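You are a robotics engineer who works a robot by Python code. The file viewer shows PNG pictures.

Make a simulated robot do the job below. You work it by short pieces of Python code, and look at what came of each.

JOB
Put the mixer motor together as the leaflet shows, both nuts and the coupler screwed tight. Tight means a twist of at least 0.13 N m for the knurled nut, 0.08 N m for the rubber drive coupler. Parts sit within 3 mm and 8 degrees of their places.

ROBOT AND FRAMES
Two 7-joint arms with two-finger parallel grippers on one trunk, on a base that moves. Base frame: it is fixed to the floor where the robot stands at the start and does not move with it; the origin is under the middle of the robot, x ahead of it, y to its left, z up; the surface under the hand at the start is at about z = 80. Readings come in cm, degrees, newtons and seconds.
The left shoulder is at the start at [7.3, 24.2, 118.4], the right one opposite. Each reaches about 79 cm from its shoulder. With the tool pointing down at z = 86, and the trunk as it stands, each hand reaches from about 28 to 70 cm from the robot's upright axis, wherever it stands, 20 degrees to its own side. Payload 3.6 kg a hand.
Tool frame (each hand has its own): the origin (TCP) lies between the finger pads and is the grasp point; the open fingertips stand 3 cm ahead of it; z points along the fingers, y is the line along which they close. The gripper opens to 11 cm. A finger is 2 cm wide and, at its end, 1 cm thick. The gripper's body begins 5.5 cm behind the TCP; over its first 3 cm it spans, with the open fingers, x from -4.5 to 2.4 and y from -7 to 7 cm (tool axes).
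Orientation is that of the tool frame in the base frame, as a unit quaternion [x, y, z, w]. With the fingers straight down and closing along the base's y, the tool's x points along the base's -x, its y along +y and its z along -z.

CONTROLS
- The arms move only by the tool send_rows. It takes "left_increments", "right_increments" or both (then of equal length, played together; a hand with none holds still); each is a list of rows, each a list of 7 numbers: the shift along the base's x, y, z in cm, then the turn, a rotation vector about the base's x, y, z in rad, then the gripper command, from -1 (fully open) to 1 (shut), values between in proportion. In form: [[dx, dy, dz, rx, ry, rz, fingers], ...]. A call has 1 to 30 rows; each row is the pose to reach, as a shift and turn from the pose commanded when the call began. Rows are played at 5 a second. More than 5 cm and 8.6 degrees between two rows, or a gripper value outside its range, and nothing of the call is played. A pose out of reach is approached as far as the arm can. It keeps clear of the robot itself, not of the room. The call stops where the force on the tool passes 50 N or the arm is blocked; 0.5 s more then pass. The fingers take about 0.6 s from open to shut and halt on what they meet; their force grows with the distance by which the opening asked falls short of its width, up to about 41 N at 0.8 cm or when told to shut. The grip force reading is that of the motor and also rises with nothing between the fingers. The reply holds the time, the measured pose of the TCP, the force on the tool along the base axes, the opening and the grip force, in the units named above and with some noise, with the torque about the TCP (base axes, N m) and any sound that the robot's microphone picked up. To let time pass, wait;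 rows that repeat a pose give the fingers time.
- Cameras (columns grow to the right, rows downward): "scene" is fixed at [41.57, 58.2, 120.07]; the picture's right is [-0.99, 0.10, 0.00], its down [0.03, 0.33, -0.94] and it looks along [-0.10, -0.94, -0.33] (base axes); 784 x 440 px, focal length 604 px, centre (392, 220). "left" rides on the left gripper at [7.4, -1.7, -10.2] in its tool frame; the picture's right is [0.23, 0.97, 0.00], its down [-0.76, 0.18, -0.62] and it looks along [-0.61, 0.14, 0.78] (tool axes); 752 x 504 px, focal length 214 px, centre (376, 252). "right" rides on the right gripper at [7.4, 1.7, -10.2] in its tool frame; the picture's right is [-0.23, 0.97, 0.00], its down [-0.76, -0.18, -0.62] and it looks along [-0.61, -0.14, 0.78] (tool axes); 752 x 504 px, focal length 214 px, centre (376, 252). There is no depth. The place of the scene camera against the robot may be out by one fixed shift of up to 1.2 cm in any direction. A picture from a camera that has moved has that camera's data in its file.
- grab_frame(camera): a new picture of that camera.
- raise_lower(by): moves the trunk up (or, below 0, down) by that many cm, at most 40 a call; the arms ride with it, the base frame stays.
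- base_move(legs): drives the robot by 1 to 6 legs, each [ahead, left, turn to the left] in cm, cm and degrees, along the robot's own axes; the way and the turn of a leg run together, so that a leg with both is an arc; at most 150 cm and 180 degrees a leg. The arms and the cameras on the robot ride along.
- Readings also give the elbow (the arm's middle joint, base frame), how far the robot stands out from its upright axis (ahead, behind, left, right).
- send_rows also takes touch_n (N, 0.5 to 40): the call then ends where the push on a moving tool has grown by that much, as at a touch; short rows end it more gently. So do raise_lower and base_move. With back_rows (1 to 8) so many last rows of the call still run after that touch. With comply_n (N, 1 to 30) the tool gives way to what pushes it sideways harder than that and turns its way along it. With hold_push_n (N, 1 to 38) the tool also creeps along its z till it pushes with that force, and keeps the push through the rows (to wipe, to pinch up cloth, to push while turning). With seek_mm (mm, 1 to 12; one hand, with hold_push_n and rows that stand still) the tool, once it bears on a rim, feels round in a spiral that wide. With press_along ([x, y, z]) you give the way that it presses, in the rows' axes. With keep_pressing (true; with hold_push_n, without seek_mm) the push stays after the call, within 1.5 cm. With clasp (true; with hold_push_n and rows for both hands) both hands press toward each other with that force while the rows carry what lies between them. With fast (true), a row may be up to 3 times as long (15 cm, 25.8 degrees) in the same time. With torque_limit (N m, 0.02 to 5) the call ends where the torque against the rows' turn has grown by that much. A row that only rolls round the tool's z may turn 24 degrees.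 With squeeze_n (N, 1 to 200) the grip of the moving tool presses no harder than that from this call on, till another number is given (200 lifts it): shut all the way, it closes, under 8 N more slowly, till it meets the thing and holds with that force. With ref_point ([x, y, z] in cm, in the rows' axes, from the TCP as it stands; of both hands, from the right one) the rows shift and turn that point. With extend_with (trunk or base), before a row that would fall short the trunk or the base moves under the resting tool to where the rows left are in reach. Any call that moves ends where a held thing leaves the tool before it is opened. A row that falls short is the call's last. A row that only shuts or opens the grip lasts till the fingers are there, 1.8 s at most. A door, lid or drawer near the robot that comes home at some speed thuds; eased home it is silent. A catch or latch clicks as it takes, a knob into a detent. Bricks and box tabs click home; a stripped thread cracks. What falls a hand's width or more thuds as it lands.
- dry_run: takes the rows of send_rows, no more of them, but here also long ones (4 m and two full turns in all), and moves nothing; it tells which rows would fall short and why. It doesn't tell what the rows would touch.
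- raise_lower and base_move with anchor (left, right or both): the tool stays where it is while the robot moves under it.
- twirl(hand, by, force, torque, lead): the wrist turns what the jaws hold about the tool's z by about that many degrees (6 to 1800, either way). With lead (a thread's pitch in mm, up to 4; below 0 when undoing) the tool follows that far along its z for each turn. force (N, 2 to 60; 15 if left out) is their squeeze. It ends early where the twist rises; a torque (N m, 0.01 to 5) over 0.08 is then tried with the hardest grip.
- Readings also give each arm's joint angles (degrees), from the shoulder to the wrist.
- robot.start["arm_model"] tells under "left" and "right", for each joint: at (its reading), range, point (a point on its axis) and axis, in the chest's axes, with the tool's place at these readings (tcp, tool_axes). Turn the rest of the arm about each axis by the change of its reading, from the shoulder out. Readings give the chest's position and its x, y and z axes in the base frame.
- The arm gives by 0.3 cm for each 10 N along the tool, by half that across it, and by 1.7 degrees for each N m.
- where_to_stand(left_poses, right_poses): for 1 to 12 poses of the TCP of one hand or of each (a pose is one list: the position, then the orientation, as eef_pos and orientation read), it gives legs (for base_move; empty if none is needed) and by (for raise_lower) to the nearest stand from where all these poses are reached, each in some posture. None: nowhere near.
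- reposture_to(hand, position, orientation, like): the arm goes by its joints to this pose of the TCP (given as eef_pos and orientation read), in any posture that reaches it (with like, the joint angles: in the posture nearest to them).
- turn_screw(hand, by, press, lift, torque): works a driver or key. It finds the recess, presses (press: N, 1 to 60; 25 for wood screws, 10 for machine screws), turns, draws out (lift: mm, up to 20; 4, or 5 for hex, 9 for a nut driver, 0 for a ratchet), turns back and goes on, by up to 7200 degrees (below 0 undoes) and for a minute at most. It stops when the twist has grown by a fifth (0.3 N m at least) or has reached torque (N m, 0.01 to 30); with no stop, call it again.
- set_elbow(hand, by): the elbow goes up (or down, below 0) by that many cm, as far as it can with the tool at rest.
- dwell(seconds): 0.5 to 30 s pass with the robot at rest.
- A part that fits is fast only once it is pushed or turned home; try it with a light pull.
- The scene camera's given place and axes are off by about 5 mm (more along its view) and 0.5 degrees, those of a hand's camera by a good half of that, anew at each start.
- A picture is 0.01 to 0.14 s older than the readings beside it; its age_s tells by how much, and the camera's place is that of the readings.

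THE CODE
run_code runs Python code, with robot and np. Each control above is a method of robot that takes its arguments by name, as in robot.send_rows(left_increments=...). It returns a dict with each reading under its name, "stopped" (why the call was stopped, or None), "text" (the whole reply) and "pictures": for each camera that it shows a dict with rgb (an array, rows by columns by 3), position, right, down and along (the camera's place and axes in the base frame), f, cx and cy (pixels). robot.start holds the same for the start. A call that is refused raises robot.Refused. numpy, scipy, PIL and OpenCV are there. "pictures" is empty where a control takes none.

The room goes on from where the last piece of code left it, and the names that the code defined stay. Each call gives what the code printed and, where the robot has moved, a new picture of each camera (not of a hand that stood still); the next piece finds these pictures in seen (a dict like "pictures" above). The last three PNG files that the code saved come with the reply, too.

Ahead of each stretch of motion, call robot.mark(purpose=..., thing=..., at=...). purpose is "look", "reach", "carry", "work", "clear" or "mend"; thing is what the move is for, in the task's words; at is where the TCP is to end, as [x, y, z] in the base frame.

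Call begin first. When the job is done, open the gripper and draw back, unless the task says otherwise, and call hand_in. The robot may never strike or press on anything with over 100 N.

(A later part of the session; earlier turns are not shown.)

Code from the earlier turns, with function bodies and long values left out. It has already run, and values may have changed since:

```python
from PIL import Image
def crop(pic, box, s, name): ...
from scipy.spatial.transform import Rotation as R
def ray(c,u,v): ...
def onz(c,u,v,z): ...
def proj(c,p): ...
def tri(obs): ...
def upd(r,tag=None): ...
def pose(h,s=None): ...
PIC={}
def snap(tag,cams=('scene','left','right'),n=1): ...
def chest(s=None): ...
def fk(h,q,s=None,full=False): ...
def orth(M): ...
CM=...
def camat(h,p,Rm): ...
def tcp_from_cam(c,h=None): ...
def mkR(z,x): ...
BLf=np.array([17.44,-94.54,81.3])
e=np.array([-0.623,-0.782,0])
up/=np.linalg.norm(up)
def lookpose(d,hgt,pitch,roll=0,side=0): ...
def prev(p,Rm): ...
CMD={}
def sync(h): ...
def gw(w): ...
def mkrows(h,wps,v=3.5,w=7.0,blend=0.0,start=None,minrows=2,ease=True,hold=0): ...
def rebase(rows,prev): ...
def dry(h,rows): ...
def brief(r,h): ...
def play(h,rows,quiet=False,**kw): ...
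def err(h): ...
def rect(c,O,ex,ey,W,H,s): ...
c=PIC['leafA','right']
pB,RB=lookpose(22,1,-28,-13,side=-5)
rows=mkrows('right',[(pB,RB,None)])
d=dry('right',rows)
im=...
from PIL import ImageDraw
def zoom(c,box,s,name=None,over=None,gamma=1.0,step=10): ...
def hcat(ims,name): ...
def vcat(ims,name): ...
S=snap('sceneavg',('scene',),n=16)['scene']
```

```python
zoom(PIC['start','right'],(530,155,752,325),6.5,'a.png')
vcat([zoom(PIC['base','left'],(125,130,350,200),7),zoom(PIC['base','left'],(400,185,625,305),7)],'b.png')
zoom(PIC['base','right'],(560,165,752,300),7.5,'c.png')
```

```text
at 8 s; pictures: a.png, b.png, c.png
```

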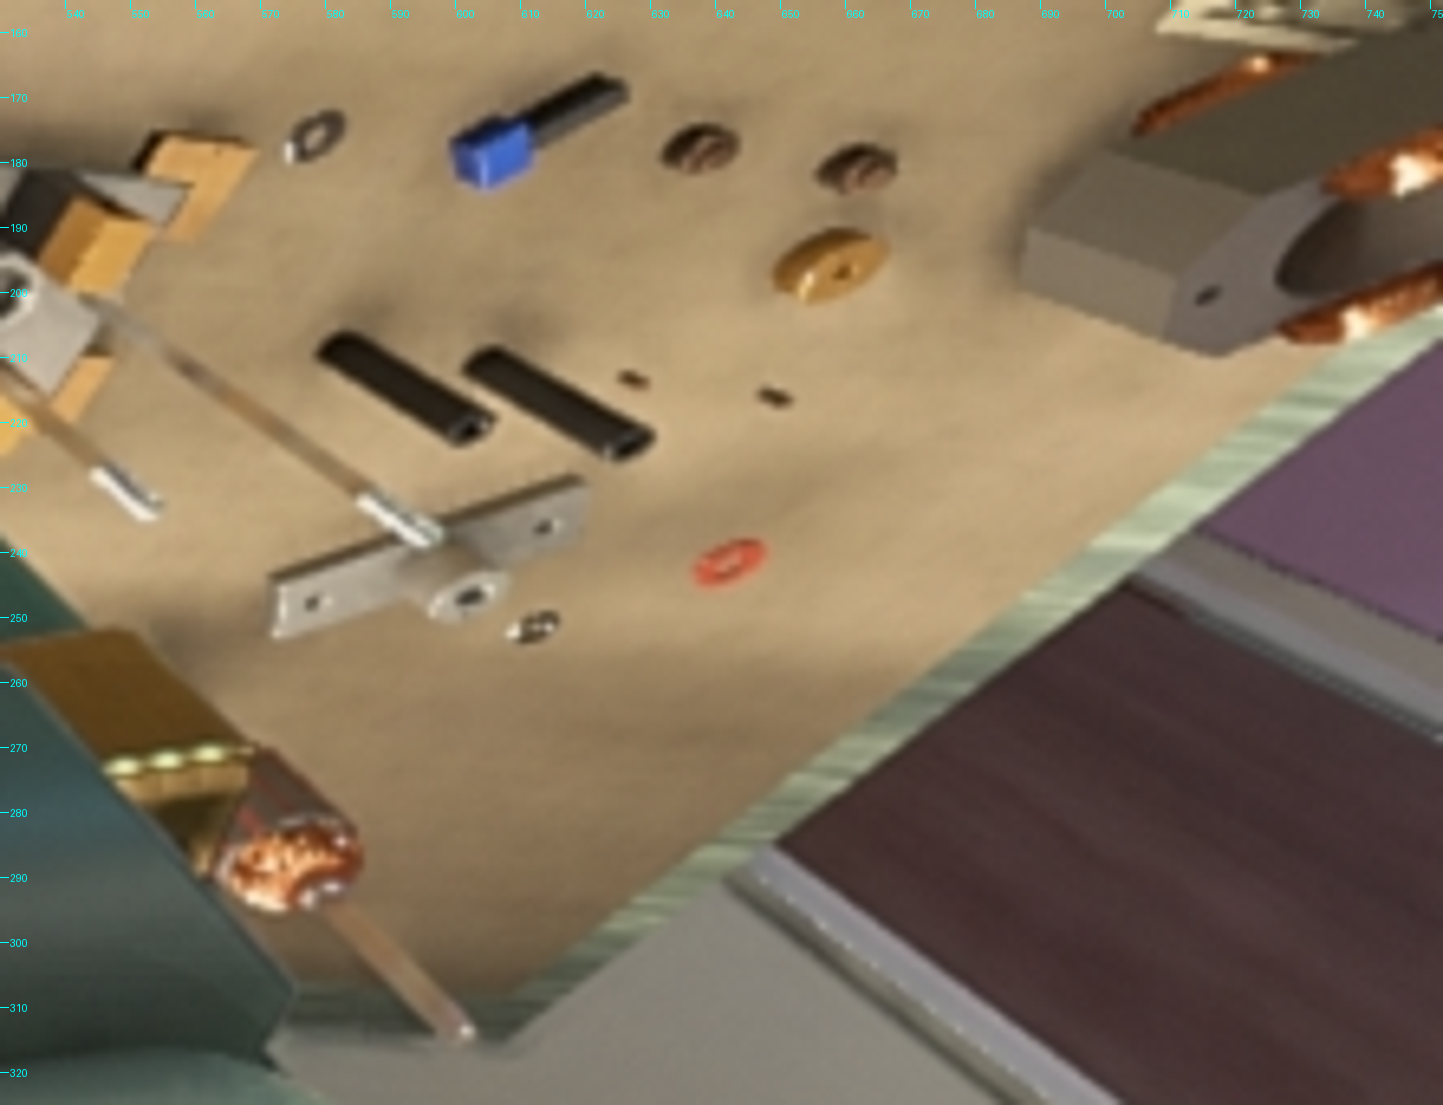

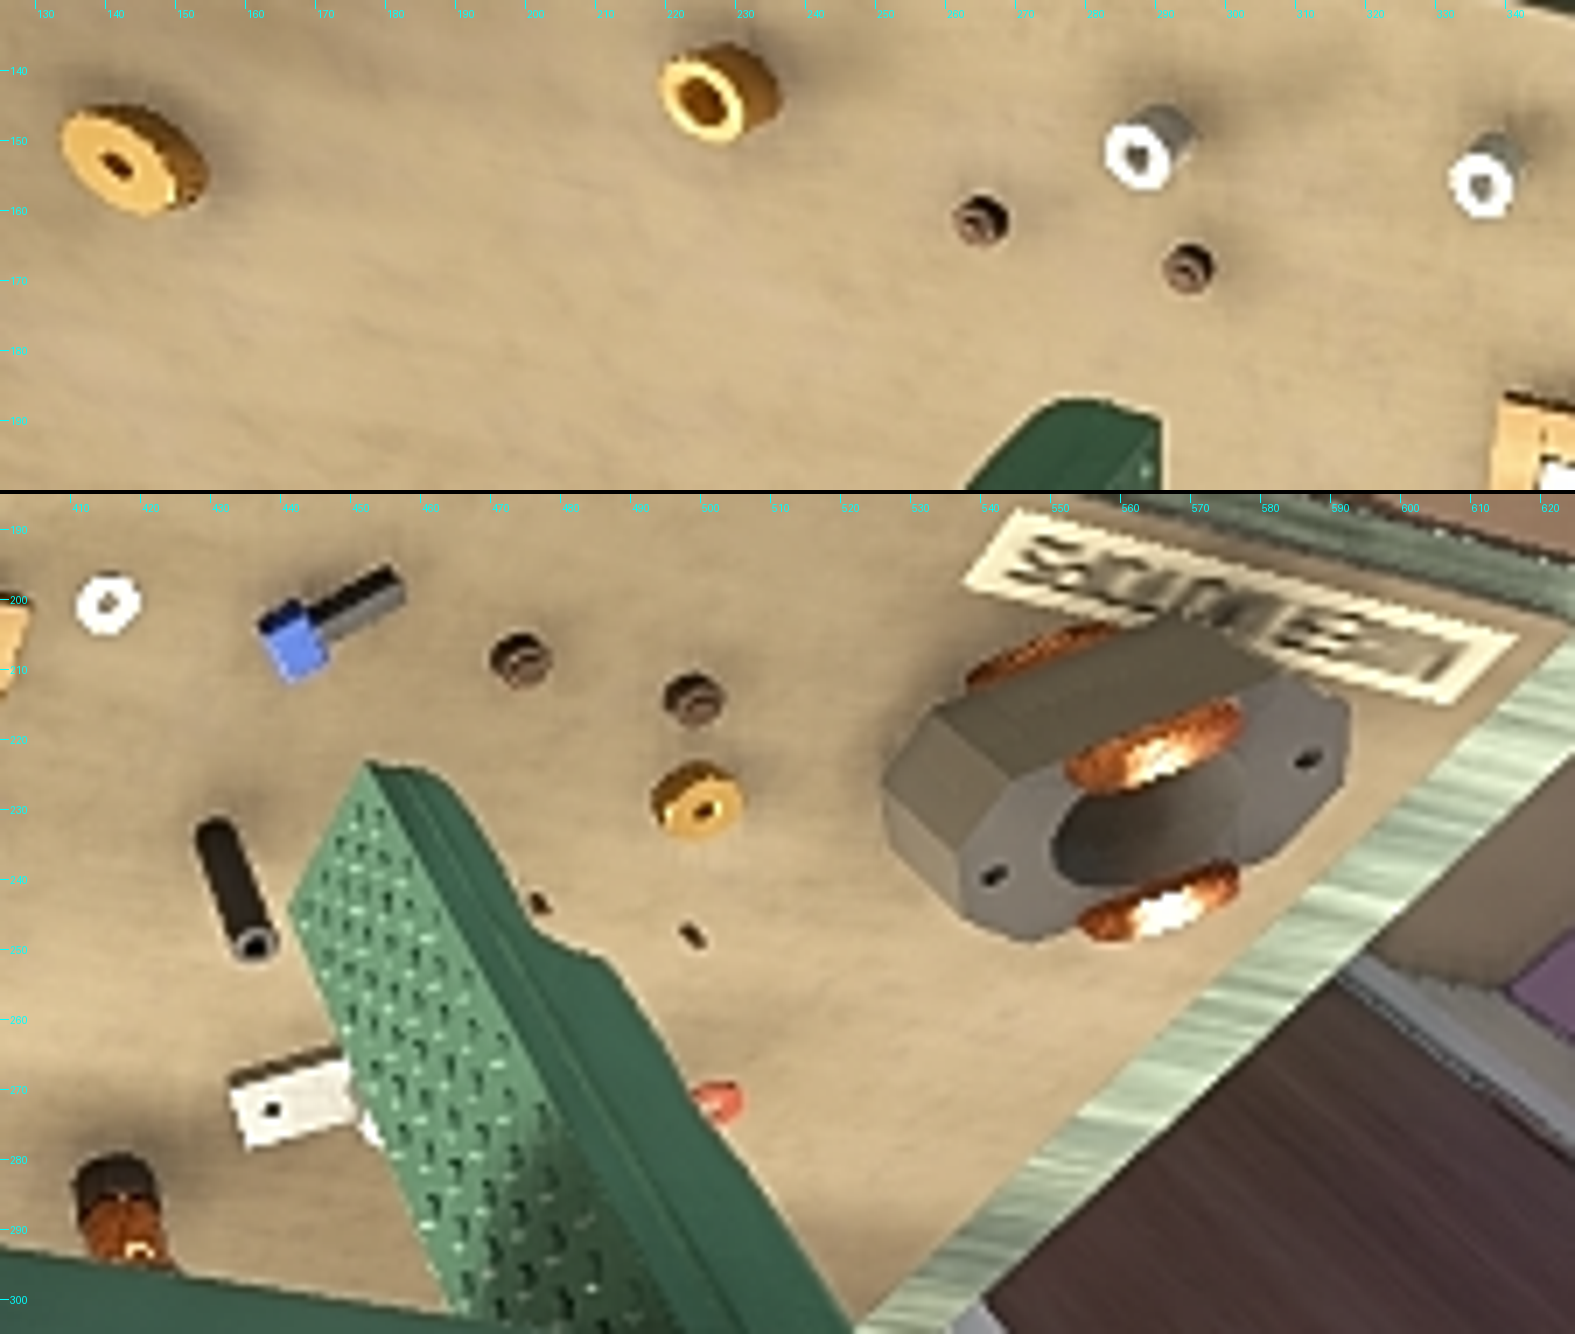

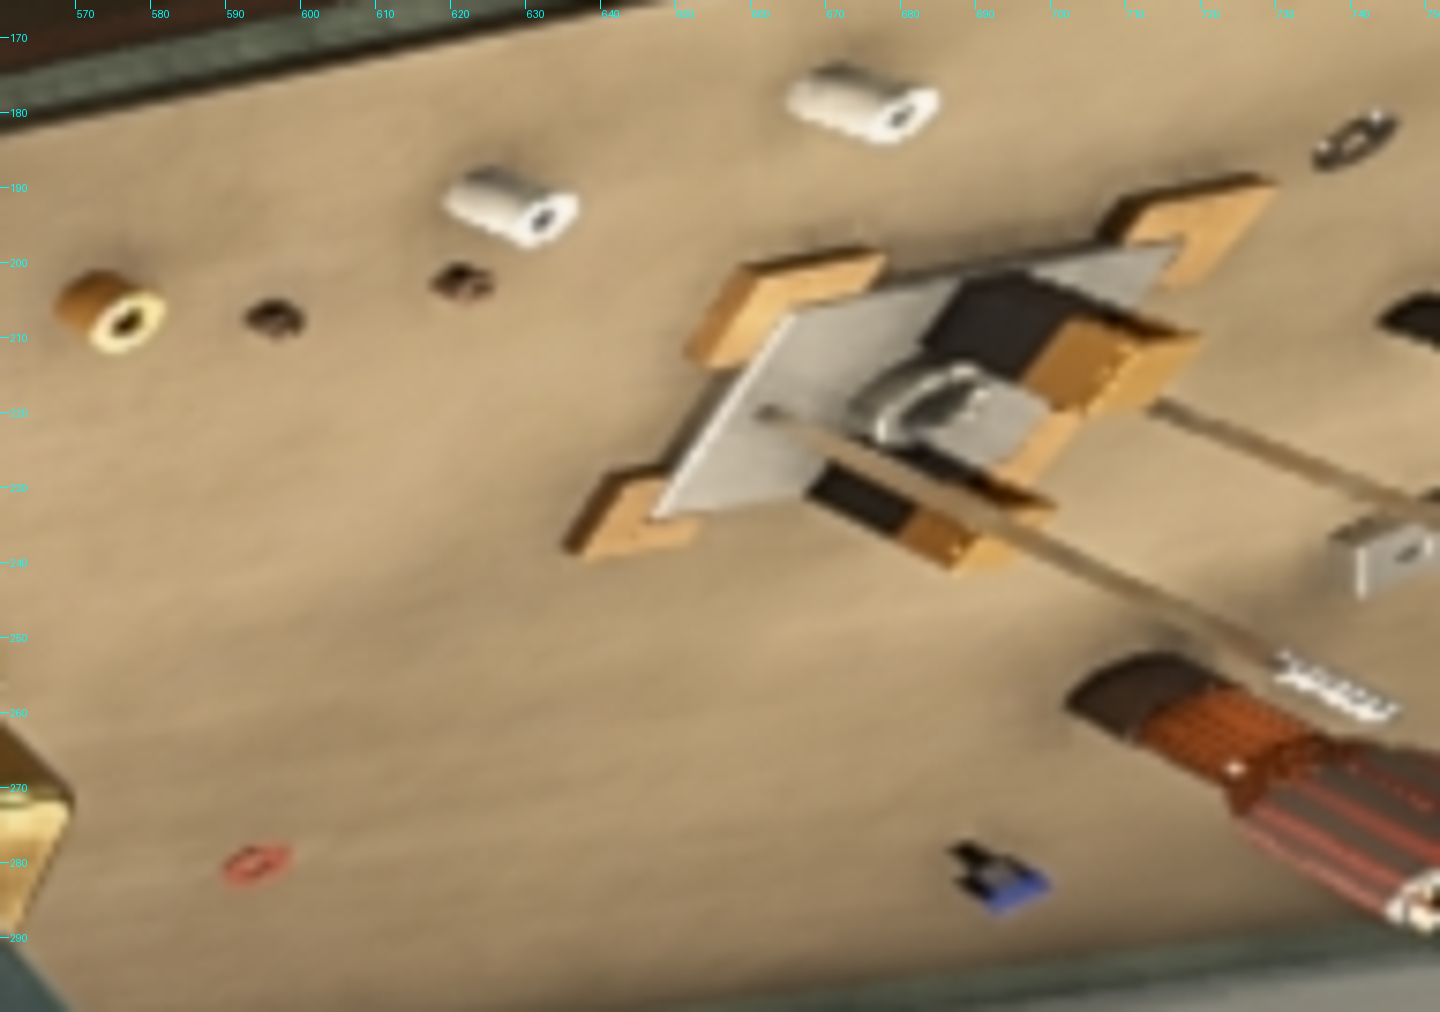

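```python
from scipy.optimize import least_squares
PIC['S','scene']=S
OBS=[]  # (key, name, u, v, sigma)
def add(key,org,s,d,sig=0.4,yo=0):
    for n_,(x,y) in d.items(): OBS.append((key,n_,org[0]+x/s,org[1]+(y-yo)/s,sig))
kS=('S','scene');kSL=('start','left');kSR=('start','right');kBL=('base','left');kBR=('base','right')
add(kS,(320,160),8,dict(bush=(992,401),nutR=(908,266),wsA=(978,508),wsB=(975,620),swA=(598,960),bsA=(193,783),bsB=(98,898),rodL=(389,172),rodR=(483,84),pNR=(662,684),pNL=(563,853),sock=(447,706),fan=(451,354)))
add(kS,(165,175),6.5,dict(rwA=(838,348),rwB=(481,1192),swB=(426,1042),brL=(738,935),boss=(702,779),rotor=(481,53),coup=(871,198)))
add(kS,(150,130),4,dict(stR=(779,795),stL=(892,912)))
add(kSL,(50,5),6,dict(rwA=(183,994),swA=(1000,519),bsA=(1088,962),bsB=(1309,1078),rodL=(87,708),pNR=(274,184),pNL=(811,497),pFL=(789,802),pFR=(318,556),sock=(532,535)))
add(kSL,(225,110),7,dict(rwB=(834,910),swB=(641,923),nutL=(750,469),stR=(980,598),stL=(1292,544),brL=(550,748)))
add(kSR,(330,125),6.5,dict(bush=(615,108),nutR=(100,225),wsA=(978,110),wsB=(1273,100),rwA=(778,886),rodR=(1446,705),pNR=(1195,348),sock=(1293,484),fan=(449,591),coup=(520,933)))
add(kSR,(530,155),6.5,dict(rwB=(729,562),swA=(316,136),swB=(534,626),bsA=(470,428),bsB=(629,443),nutL=(843,270),stR=(1208,294),brL=(543,526),brR=(312,602),boss=(469,597),rodL=(428,537),rotor=(462,1031)))
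add(kBL,(325,175),12,dict(swA=(1085,308),rodL=(762,1132),rodR=(174,1030),pNR=(247,253),pNL=(843,377),pFR=(190,655)))
add(kBL,(125,130),7,dict(bush=(703,101),nutR=(118,166),wsA=(1138,157),wsB=(1483,186)))
add(kBL,(400,185),7,dict(bsA=(255,945),nutL=(703,810),stR=(993,876),stL=(1308,760),brR=(273,1109)),yo=494)
add(kBR,(560,165),7.5,dict(bush=(126,322),wsA=(543,219),wsB=(899,117),rwA=(256,864),swA=(1354,141),brR=(1409,553),rodR=(1380,712),pNR=(793,313),pNL=(1180,243),pFR=(652,519),sock=(935,403)),sig=0.6)
MOUNT={k:np.zeros(6) for k in('scene','left','right')}; VD={}; PT={}
def corr(c,m,vd=None):
    W=orth(np.array([c['right'],c['down'],c['along']]).T)
    pos=np.array(c['position'])+W@m[:3]; W=W@R.from_rotvec(m[3:]).as_matrix()
    if vd is not None: pos=pos+vd[:3]; W=R.from_rotvec(vd[3:]).as_matrix()@W
    d=dict(c); d.update(position=pos,right=W[:,0],down=W[:,1],along=W[:,2]); return d
def cc(key):
    c=PIC[key] if isinstance(key,tuple) else key
    return corr(c,MOUNT[c['cam']],VD.get((c['tag'],c['cam'])))
EXTRA=[]
def BA(show=True,sp=0.07,sr=0.08):
    keys=sorted({o[0] for o in OBS}); names=sorted({o[1] for o in OBS})
    for n_ in names:
        if n_ not in PT:
            ob=[(cc(k),u,v) for k,m,u,v,s in OBS if m==n_]
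            PT[n_]=tri(ob)[0] if len(ob)>1 else onz(*ob[0],81.5)
    hk=[k for k in keys if k[1]!='scene']; cams=['scene','left','right']
    x0=np.concatenate([MOUNT[k] for k in cams]+[VD.get(k,np.zeros(6)) for k in hk]+[PT[n_] for n_ in names])
    def unpack(x):
        M={k:x[6*i:6*i+6] for i,k in enumerate(cams)}; V={k:x[18+6*i:24+6*i] for i,k in enumerate(hk)}
        o=18+6*len(hk); Q={n_:x[o+3*i:o+3*i+3] for i,n_ in enumerate(names)}; return M,V,Q
    grp={k:[o for o in OBS if o[0]==k] for k in keys}
    def f(x):
        M,V,Q=unpack(x); res=[]
        for k in keys:
            c=corr(PIC[k],M[k[1]],V.get(k)); g=grp[k]
            res.append(((proj(c,[Q[o[1]] for o in g])-[[o[2],o[3]] for o in g])/np.array([o[4] for o in g])[:,None]).ravel())
        res.append(M['scene']/np.r_[1.0,1.0,1.0,[np.radians(0.6)]*3])
        for k in('left','right'): res.append(M[k]/np.r_[0.25,0.25,0.3,[np.radians(0.35)]*3])
        for k in hk: res.append(V[k]/np.r_[[sp]*3,[np.radians(sr)]*3])
        for ex in EXTRA: res.append(np.atleast_1d(ex(Q,M,V)))
        res.append(np.concatenate([(Q[n_]-PT[n_])/30 for n_ in names]))
        return np.concatenate(res)
    s=least_squares(f,x0,loss='soft_l1',f_scale=2.0,x_scale='jac'); M,V,Q=unpack(s.x)
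    MOUNT.update(M);VD.update(V);PT.update(Q)
    if show:
        for k in cams: print(k,M[k][:3],np.degrees(M[k][3:]))
        for k in keys:
            c=cc(k); e_=[(o[1],np.round(proj(c,Q[o[1]])-[o[2],o[3]],1)) for o in grp[k]]
            print(k,'rms %.2f'%np.sqrt(np.mean([x[1]**2 for x in e_])),V[k][:3] if k in V else '',[(a,b.tolist()) for a,b in e_ if abs(b).max()>0.9])
    return s
EXTRA=[lambda Q,M,V:(np.array([Q['rwA'][2]-Q['rwB'][2],Q['swA'][2]-Q['swB'][2],Q['rwA'][2]-Q['swA'][2],Q['rodL'][2]-Q['rodR'][2],Q['pNR'][2]-Q['pNL'][2],Q['pNR'][2]-Q['pFL'][2],Q['pNR'][2]-Q['pFR'][2],Q['nutL'][2]-Q['nutR'][2],Q['wsA'][2]-Q['wsB'][2],Q['bsA'][2]-Q['bsB'][2],Q['stL'][2]-Q['stR'][2]])/0.03)]
s=BA()
th=np.radians(-19.5); EW=np.array([np.cos(th),np.sin(th),0]); EU=np.array([-np.sin(th),np.cos(th),0]); EZ=np.array([0,0,1.])
for n_,p in PT.items(): print('%6s'%n_,p,'  rel w,u: %.2f %.2f'%((p-PT['sock'])@EW,(p-PT['sock'])@EU))
```

```text
scene [-0.346  1.133  0.651] [-0.035  0.134 -0.204]
left [0.066 0.018 0.231] [0.339 0.08  0.28 ]
right [ 0.033  0.06  -0.289] [-0.033  0.171  0.14 ]
('S', 'scene') rms 0.25  []
('base', 'left') rms 0.15 [ 0.023 -0.029 -0.026] []
('base', 'right') rms 0.30 [0.002 0.012 0.034] []
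('start', 'left') rms 0.18 [-0.025  0.027  0.017] []
('start', 'right') rms 0.19 [-0.002 -0.008 -0.019] []
  boss [ 49.748 -14.396  83.611]   rel w,u: 8.13 21.12
   brL [ 48.89  -11.145  81.802]   rel w,u: 6.23 23.90
   brR [ 50.691 -17.611  81.749]   rel w,u: 10.09 18.40
   bsA [ 40.286 -19.783  86.175]   rel w,u: 1.00 12.88
   bsB [ 41.96  -15.103  86.175]   rel w,u: 1.02 17.85
  bush [ 20.314 -50.126  82.538]   rel w,u: -7.69 -22.39
  coup [ 48.037 -56.111  82.336]   rel w,u: 20.44 -18.77
   fan [ 32.912 -56.333  82.154]   rel w,u: 6.25 -24.03
  nutL [40.416 -6.775 81.955]   rel w,u: -3.22 25.19
  nutR [ 20.133 -63.572  81.952]   rel w,u: -3.38 -35.12
   pFL [ 39.768 -28.595  81.786]   rel w,u: 3.46 4.40
   pFR [ 36.75  -36.972  81.8  ]   rel w,u: 3.41 -4.50
   pNL [ 33.255 -26.317  81.757]   rel w,u: -3.44 4.38
   pNR [ 30.318 -34.67   81.786]   rel w,u: -3.42 -4.48
  rodL [ 36.134 -28.479  94.632]   rel w,u: -0.01 3.30
  rodR [ 33.892 -34.885  94.618]   rel w,u: 0.02 -3.49
 rotor [ 54.126 -22.504  96.509]   rel w,u: 14.96 14.94
   rwA [ 48.668 -46.311  81.169]   rel w,u: 17.76 -9.33
   rwB [52.805 -3.304 81.174]   rel w,u: 7.30 32.60
  sock [ 35.04  -31.591  82.6  ]   rel w,u: 0.00 0.00
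   stL [38.123  5.016 85.534]   rel w,u: -9.31 35.54
   stR [40.777 -1.214 85.53 ]   rel w,u: -4.73 30.55
   swA [ 32.852 -22.75   81.163]   rel w,u: -5.01 7.60
   swB [54.516 -8.676 81.161]   rel w,u: 10.71 28.10
   wsA [ 22.292 -41.483  82.975]   rel w,u: -8.71 -13.58
   wsB [ 23.68  -34.498  82.981]   rel w,u: -9.74 -6.53
at 8 s; pictures: none, as the robot has not moved
```

```python
add(kSL,(50,5),6,dict(hNR=(323,299),hNL=(421,350),hFL=(426,472),gNR=(352,593),gFL=(447,731)))
add(kS,(320,160),8,dict(hNL=(613,585),hFL=(513,583),hNR=(622,566),gFL=(264,562)))
add(kBL,(325,175),12,dict(hNR=(496,428),hNL=(600,443),gNR=(420,730),gNL=(526,743),gFL=(505,858),gFR=(407,848)),sig=0.6)
add(kBR,(560,165),7.5,dict(hNL=(1203,334),gFR=(950,574),gNL=(1058,503)),sig=0.7)
add(kS,(320,160),8,dict(gNL=(366,564)))
s=BA()
J0=(PT['rodL']+PT['rodR'])/2; J0[2]=0
def rel(p): p=np.array(p)-J0; return np.array([p@EW,p@EU,p[...,2]]).T
def B(w,u,z): return J0+w*EW+u*EU+z*EZ
for n_ in PT:
    if n_[0] in 'hg' or n_=='sock': print(n_,rel(PT[n_]))
c=cc(('start','scene')); p,Rm=tcp_from_cam(PIC['start','left'])
def T(x,y,z): return p+Rm@np.array([x,y,z])
def box(xs,ys,zs,T):
    o=[]
    for z in zs: o.append(np.array([T(xs[0],ys[0],z),T(xs[1],ys[0],z),T(xs[1],ys[1],z),T(xs[0],ys[1],z),T(xs[0],ys[0],z)]))
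    for x in xs:
        for y in ys: o.append(np.array([T(x,y,zs[0]),T(x,y,zs[1])]))
    return o
ov=box((-1,1),(5.5,6.5),(-5.5,3),T)+box((-1,1),(-5.5,-6.5),(-5.5,3),T)+[(b,(255,0,0)) for b in box((-4.5,2.4),(-7,7),(-8.5,-5.5),T)]
hcat([zoom(c,(345,0,505,200),5),zoom(c,(345,0,505,200),5,over=ov)],'a.png')
c=cc(('base','left')); p,Rm=tcp_from_cam(PIC['base','left'])
ov=box((-1,1),(5.5,6.5),(-5.5,3),T)+box((-1,1),(-5.5,-6.5),(-5.5,3),T)+[(b,(255,0,0)) for b in box((-4.5,2.4),(-7,7),(-8.5,-5.5),T)]
zoom(c,(120,170,590,390),3.6,'b.png',over=ov,step=20)
c=cc(('start','right')); p,Rm=tcp_from_cam(PIC['start','right'])
ov=box((-1,1),(5.5,6.5),(-5.5,3),T)+box((-1,1),(-5.5,-6.5),(-5.5,3),T)+[(b,(255,0,0)) for b in box((-4.5,2.4),(-7,7),(-8.5,-5.5),T)]
zoom(c,(160,170,630,390),3.6,'c.png',over=ov,step=20)
```

```text
scene [-0.342  1.172  0.715] [-0.019  0.135 -0.175]
left [0.062 0.033 0.23 ] [0.375 0.091 0.291]
right [ 0.039  0.051 -0.283] [-0.032  0.181  0.143]
('S', 'scene') rms 0.28  [('hNL', [-0.3, 1.0])]
('base', 'left') rms 0.21 [ 0.026 -0.03  -0.035] []
('base', 'right') rms 0.30 [-0.001  0.011  0.037] []
('start', 'left') rms 0.18 [-0.027  0.027  0.027] []
('start', 'right') rms 0.20 [-0.    -0.006 -0.023] []
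sock [-0.01   0.093 82.609]
gFL [ 3.426  0.754 85.701]
gFR [ 3.53  -0.618 85.678]
gNL [ 1.381  0.62  85.727]
gNR [ 1.621 -0.8   85.51 ]
hFL [-1.588  0.743 85.701]
hNL [-3.597  0.741 85.66 ]
hNR [-3.517 -0.625 85.675]
at 8 s; pictures: a.png, b.png, c.png
```

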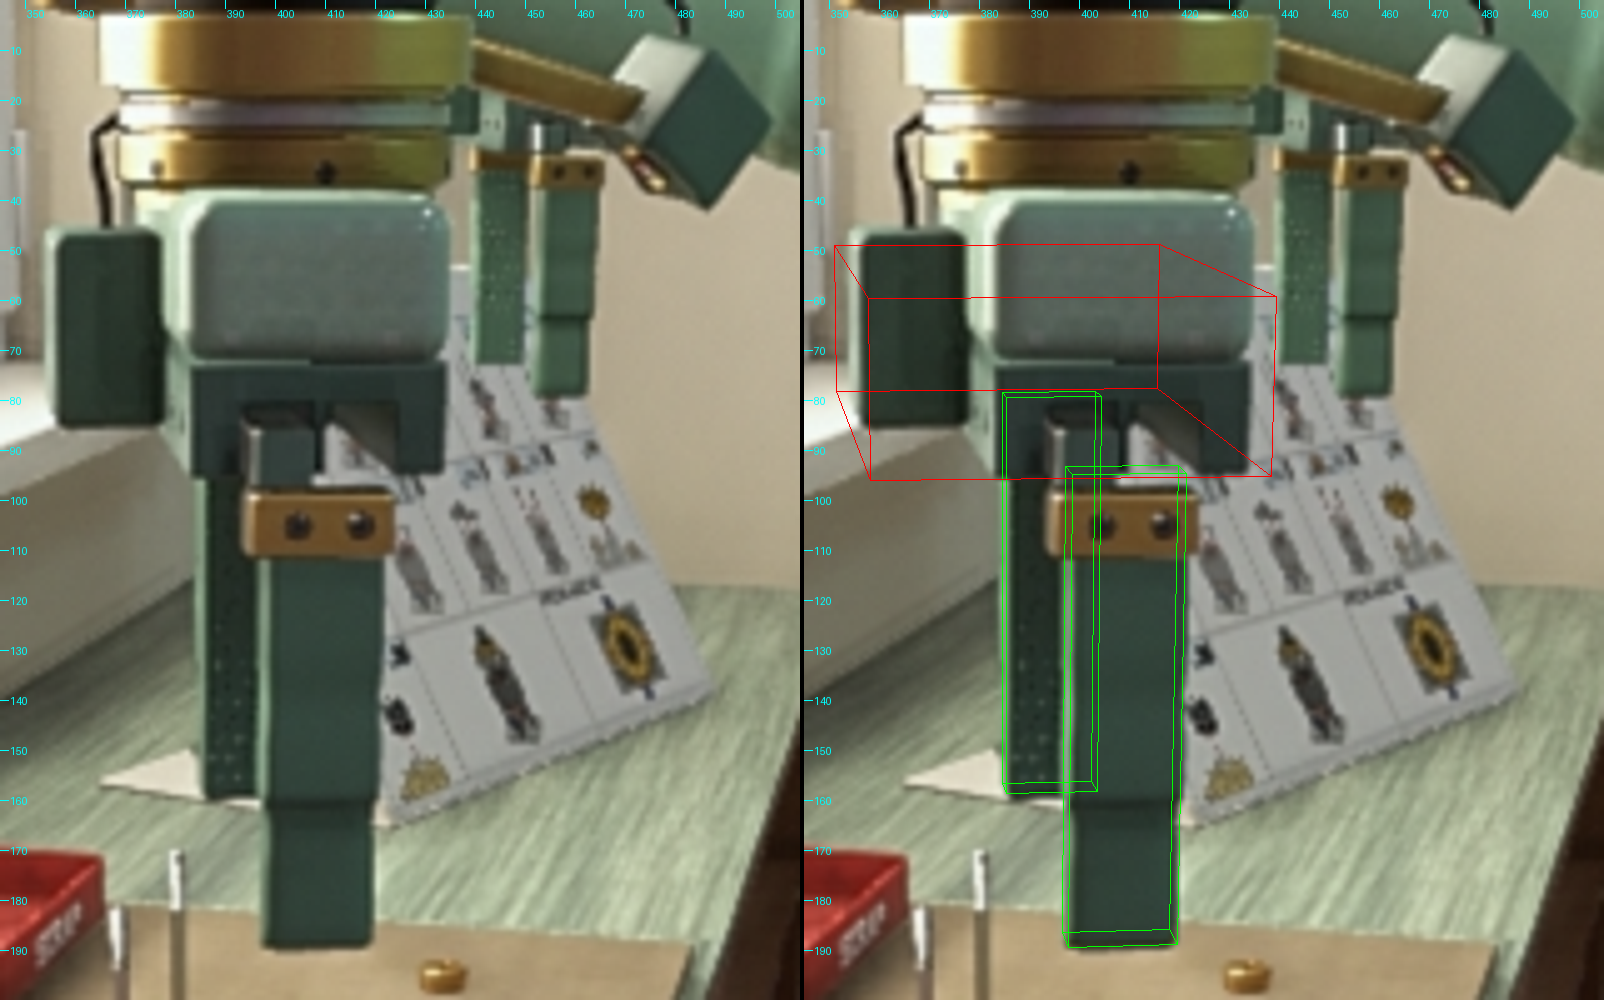

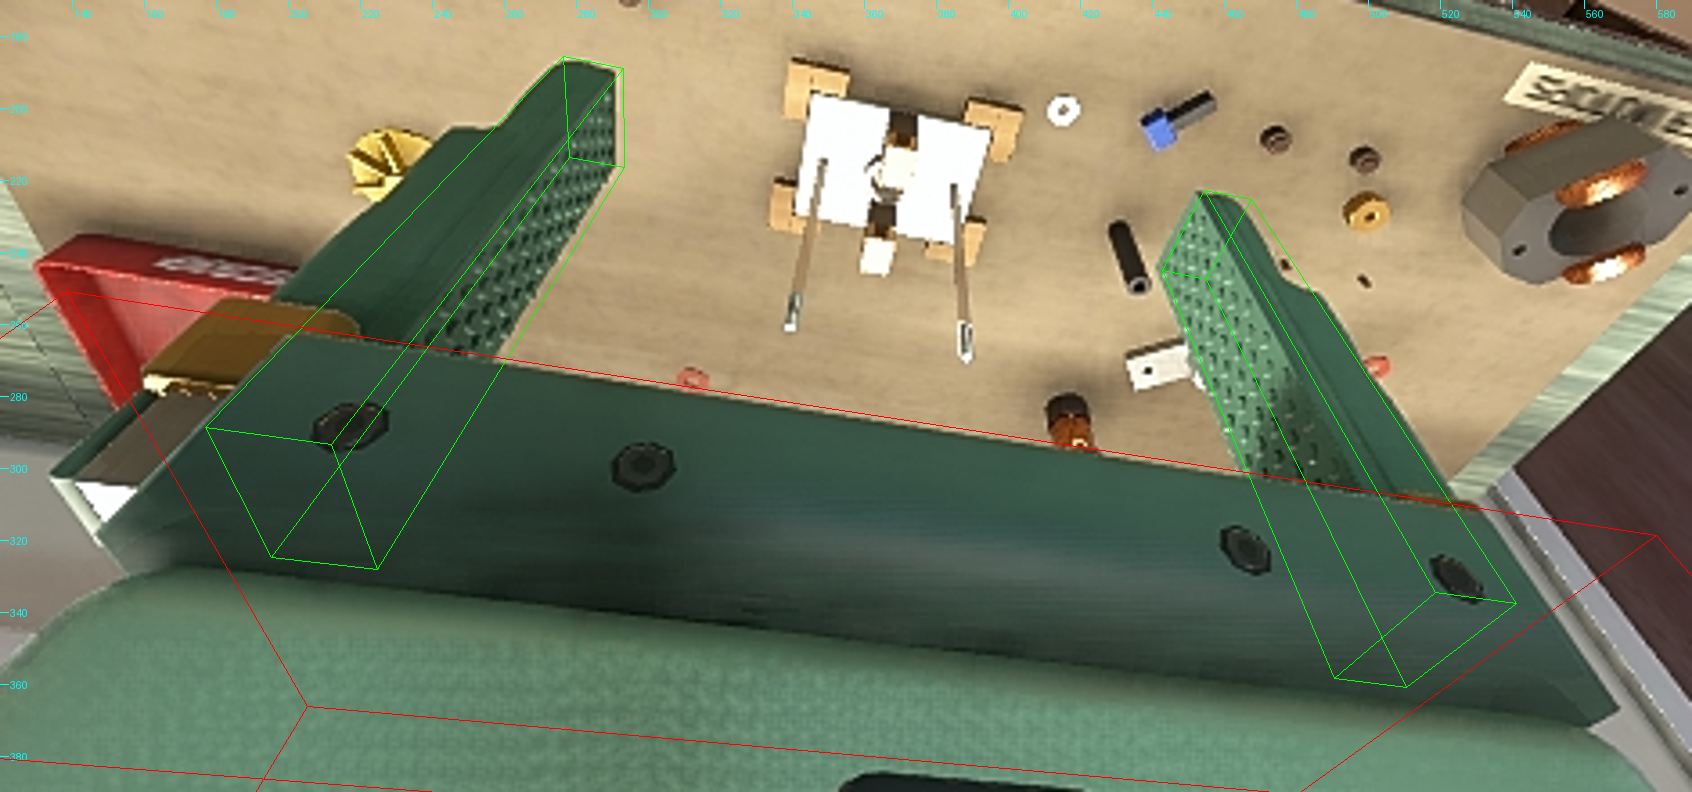

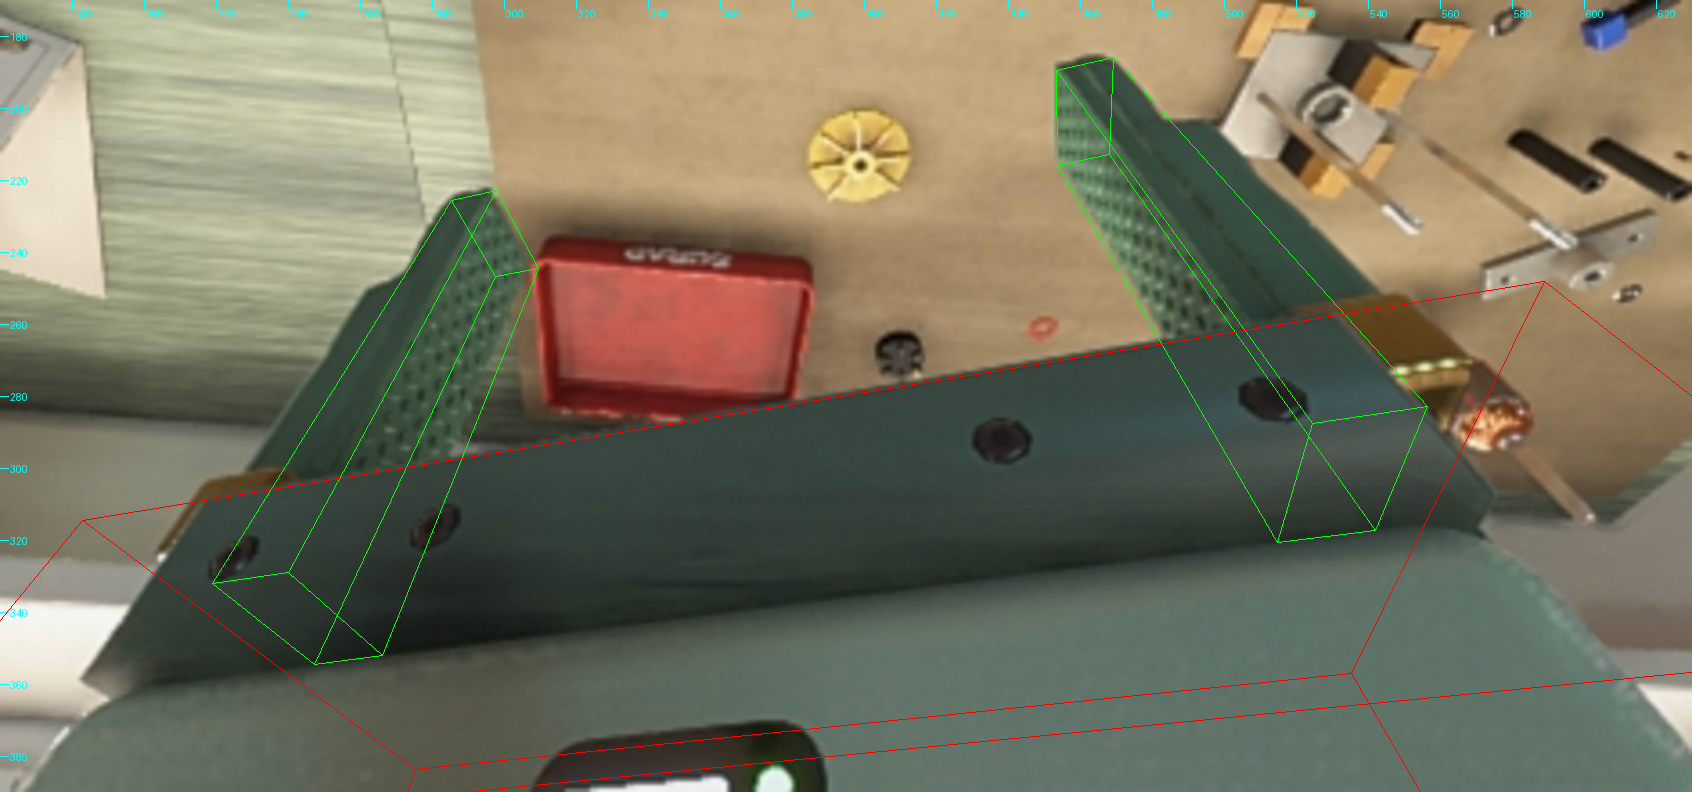

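```python
cl=PIC['base','left']; cr=PIC['leafB','right']; cr2=PIC['start','right']
vcat([hcat([zoom(cl,(265,180,305,230),14),zoom(cl,(430,212,470,262),14)],None),hcat([zoom(cr2,(280,212,320,262),14),zoom(cr2,(440,178,480,228),14),zoom(PIC['leafA','right'],(280,212,320,262),14)],None)],'a.png')
def circ(p,r,n=40,ax=None):
    a=np.linspace(0,2*np.pi,n+1); pts=r*np.c_[np.cos(a),np.sin(a),0*a]
    if ax is not None: pts=pts@ax.T
    return np.array(p)+pts
def cyl(p,r,h): return [circ(p,r),circ(np.array(p)-[0,0,h],r)]
def near(key,p,hw,s,over=None,name=None,gamma=1.0,step=10):
    c=cc(key); u,v=proj(c,p); hw=np.broadcast_to(hw,2); return zoom(c,(u-hw[0],v-hw[1],u+hw[0],v+hw[1]),s,name,over,gamma,step)
ims=[]
ov=cyl(PT['bush'],0.8,1.5)+[circ(PT['bush'],0.43)]
ims.append(hcat([near(k,PT['bush']-[0,0,.5],16,12,ov) for k in(kS,kSR,kBL,kBR)],None))
ov=cyl(PT['sock'],1.15,0.8)+[circ(PT['sock'],0.85)]
ims.append(hcat([near(k,PT['sock'],16,12,ov) for k in(kS,kSR,kSL,kBR)],None))
ims.append(hcat([near(k,PT[n_],16,12,[circ(PT[n_],1.0),circ(PT[n_],0.45)]) for k,n_ in((kS,'rwA'),(kSL,'rwA'),(kS,'rwB'),(kSL,'rwB'))],None))
vcat(ims,'b.png')
```

```text
at 8 s; pictures: a.png, b.png
```

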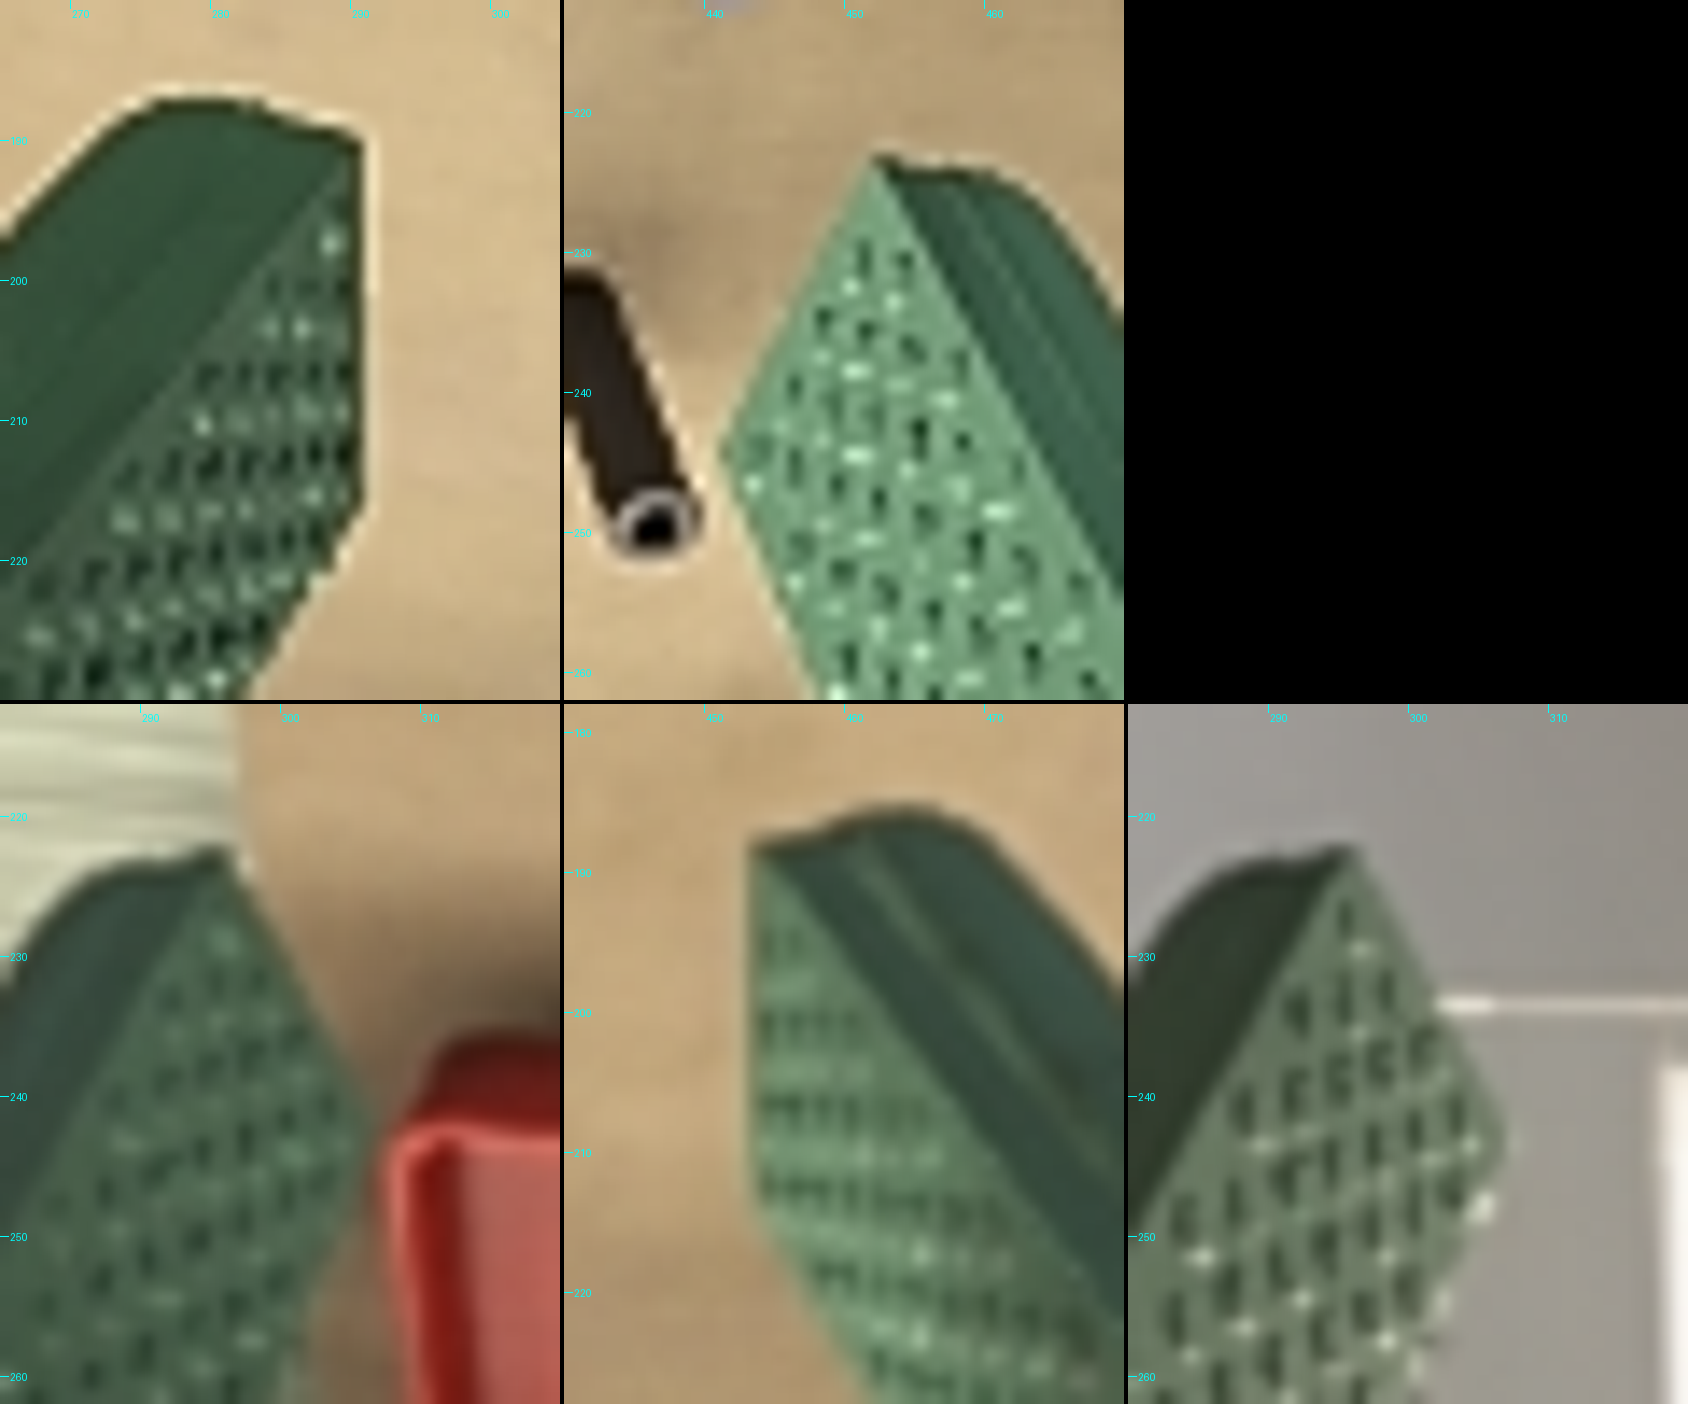

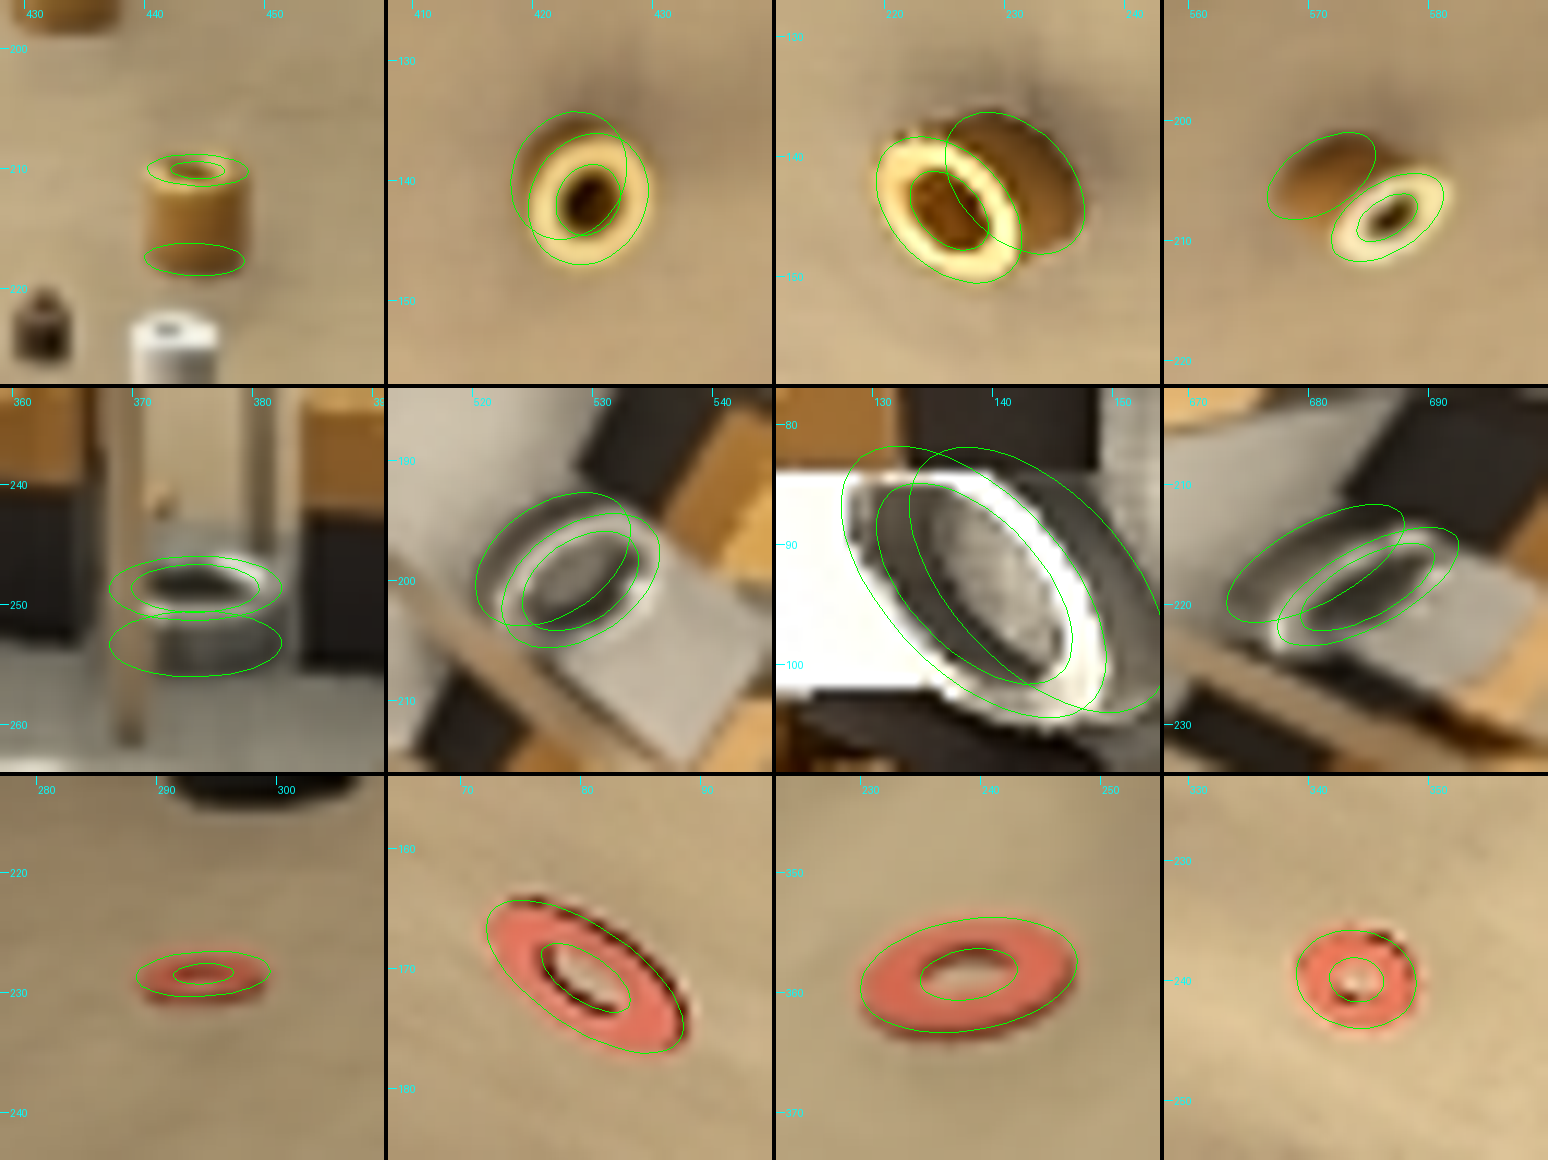

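```python
def toolcam(h,m=None):
    t,M=CM[h]; c=dict(position=t,right=M[:,0],down=M[:,1],along=M[:,2],f=213.5,cx=376.,cy=252.)
    return corr(c,MOUNT[h] if m is None else m)
FING={'left':[(1,-1,290.9,190.1),(-1,-1,290.9,216.3),(1,1,452.3,223.1),(-1,1,441.1,244.4)],
      'right':[(1,-1,296.2,222.1),(-1,-1,307.1,243.1),(1,1,453.3,187.7),(-1,1,453.3,213.8)]}
PAR={'fing':np.array([1.0,5.5,3.0])}
def BA(show=True,sp=0.07,sr=0.08):
    keys=sorted({o[0] for o in OBS}); names=sorted({o[1] for o in OBS})
    for n_ in names:
        if n_ not in PT:
            ob=[(cc(k),u,v) for k,m,u,v,s in OBS if m==n_]
            PT[n_]=tri(ob)[0] if len(ob)>1 else onz(*ob[0],81.5)
    for k in PAR: PT.setdefault(k,PAR[k].copy())
    names+=list(PAR)
    hk=[k for k in keys if k[1]!='scene']; cams=['scene','left','right']
    x0=np.concatenate([MOUNT[k] for k in cams]+[VD.get(k,np.zeros(6)) for k in hk]+[PT[n_] for n_ in names])
    def unpack(x):
        M={k:x[6*i:6*i+6] for i,k in enumerate(cams)}; V={k:x[18+6*i:24+6*i] for i,k in enumerate(hk)}
        o=18+6*len(hk); Q={n_:x[o+3*i:o+3*i+3] for i,n_ in enumerate(names)}; return M,V,Q
    grp={k:[o for o in OBS if o[0]==k] for k in keys}
    def f(x):
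        M,V,Q=unpack(x); res=[]
        for k in keys:
            c=corr(PIC[k],M[k[1]],V.get(k)); g=grp[k]
            res.append(((proj(c,[Q[o[1]] for o in g])-[[o[2],o[3]] for o in g])/np.array([o[4] for o in g])[:,None]).ravel())
        res.append(M['scene']/np.r_[1.0,1.0,1.0,[np.radians(0.6)]*3])
        for k in('left','right'):
            res.append(M[k]/np.r_[0.25,0.25,0.3,[np.radians(0.35)]*3])
            a,b,z=Q['fing']; F=np.array(FING[k])
            res.append(((proj(toolcam(k,M[k]),np.c_[F[:,0]*a,F[:,1]*b,F[:,0]*0+z])-F[:,2:])/0.3).ravel())
        res.append((Q['fing']-PAR['fing'])/[0.05,0.06,0.06])
        for k in hk: res.append(V[k]/np.r_[[sp]*3,[np.radians(sr)]*3])
        for ex in EXTRA: res.append(np.atleast_1d(ex(Q,M,V)))
        res.append(np.concatenate([(Q[n_]-PT[n_])/30 for n_ in names]))
        return np.concatenate(res)
    s=least_squares(f,x0,loss='soft_l1',f_scale=2.0,x_scale='jac',max_nfev=25); M,V,Q=unpack(s.x)
    MOUNT.update(M);VD.update(V);PT.update(Q)
    if show:
        for k in cams: print(k,M[k][:3],np.degrees(M[k][3:]))
        print('fing',Q['fing'])
        for k in keys:
            c=cc(k); e_=[(o[1],np.round(proj(c,Q[o[1]])-[o[2],o[3]],1)) for o in grp[k]]
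            print(k,'rms %.2f'%np.sqrt(np.mean([x[1]**2 for x in e_])),V[k][:3] if k in V else '',[(a,b.tolist()) for a,b in e_ if abs(b).max()>0.9])
    return s
s=BA()
for k in('left','right'):
    a,b,z=PT['fing'];F=np.array(FING[k]); print(proj(toolcam(k),np.c_[F[:,0]*a,F[:,1]*b,F[:,0]*0+z])-F[:,2:])
for n_ in('sock','rodL','rodR','bush','rwA','rwB','swA','rotor'): print(n_,rel(PT[n_]))
def ori(yaw=0,lean=0):
    """yaw: about the vertical from the default (camera on the robot's side); lean>0: wrist leans away from the camera's side"""
    R0=np.array([-EW,EU,-EZ]).T
    return R.from_euler('z',yaw,degrees=True).as_matrix()@R.from_rotvec(EU*np.radians(lean)).as_matrix()@R0
def tcp_for(pt,Rm,tool): return np.array(pt)-Rm@np.array(tool,float)
Rb=ori(0,23); print(Rb[:,2]@EW,Rb[:,0]@EZ)
pg=tcp_for(PT['bush']+0.33*EW-0.6*EZ,Rb,[-1,0,3])
print(rel(pg))
rows=mkrows('right',[(B(-14,-50,104),ori(-20,0),None),(pg+[0,0,6],Rb,gw(3.5)),(pg,None,None),(pg+[0,0,14],None,None),(tcp_for(B(0.33,0,97),Rb,[-1,0,3]),None,None),(tcp_for(B(0.33,0,82.7),Rb,[-1,0,3]),None,None)],blend=2)
print(rel(CMD['right'][0]),dry('right',rows))
```

```text
scene [-0.405  1.201  0.588] [-0.029  0.149 -0.206]
left [0.169 0.043 0.207] [0.343 0.14  0.346]
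right [ 0.073  0.157 -0.135] [0.088 0.28  0.183]
fing [0.961 5.527 3.001]
('S', 'scene') rms 0.27  [('hNL', [-0.3, 1.0])]
('base', 'left') rms 0.21 [ 0.035 -0.063 -0.049] []
('base', 'right') rms 0.30 [-0.016  0.029  0.028] []
('start', 'left') rms 0.18 [0.019 0.023 0.041] []
('start', 'right') rms 0.20 [-0.04   0.007 -0.015] []
[[-0.186 -0.3  ]
 [ 0.297 -0.119]
 [-0.061  0.138]
 [ 0.052  0.273]]
[[-0.172 -0.122]
 [ 0.186 -0.09 ]
 [-0.088  0.301]
 [ 0.085 -0.02 ]]
sock [ 0.002  0.209 82.594]
rodL [ 0.013  3.48  94.618]
rodR [ 0.043 -3.298 94.601]
bush [ -7.682 -22.182  82.52 ]
rwA [17.749 -9.102 81.165]
rwB [ 7.298 32.833 81.173]
swA [-5.014  7.822 81.162]
rotor [14.977 15.124 96.475]
-0.39073112848927377 0.39073112848927377
[ -7.1   -22.182  85.072]
[ -0.242 -80.441 101.404] right hand would fall short: row 14, 15, 16, 17, 18, 19, 20, 21, 22, 23, 24, 25, 26, 27, 28, 29, 30 (row 14: joint 2, 3 at its end (1 is at the shoulder); short by 3.2 cm and 3.0 degrees; another posture of the arm reaches the last pose; with extend_with the robot looks for a place from which the rows are in reach)
at 8 s; pictures: scene
```

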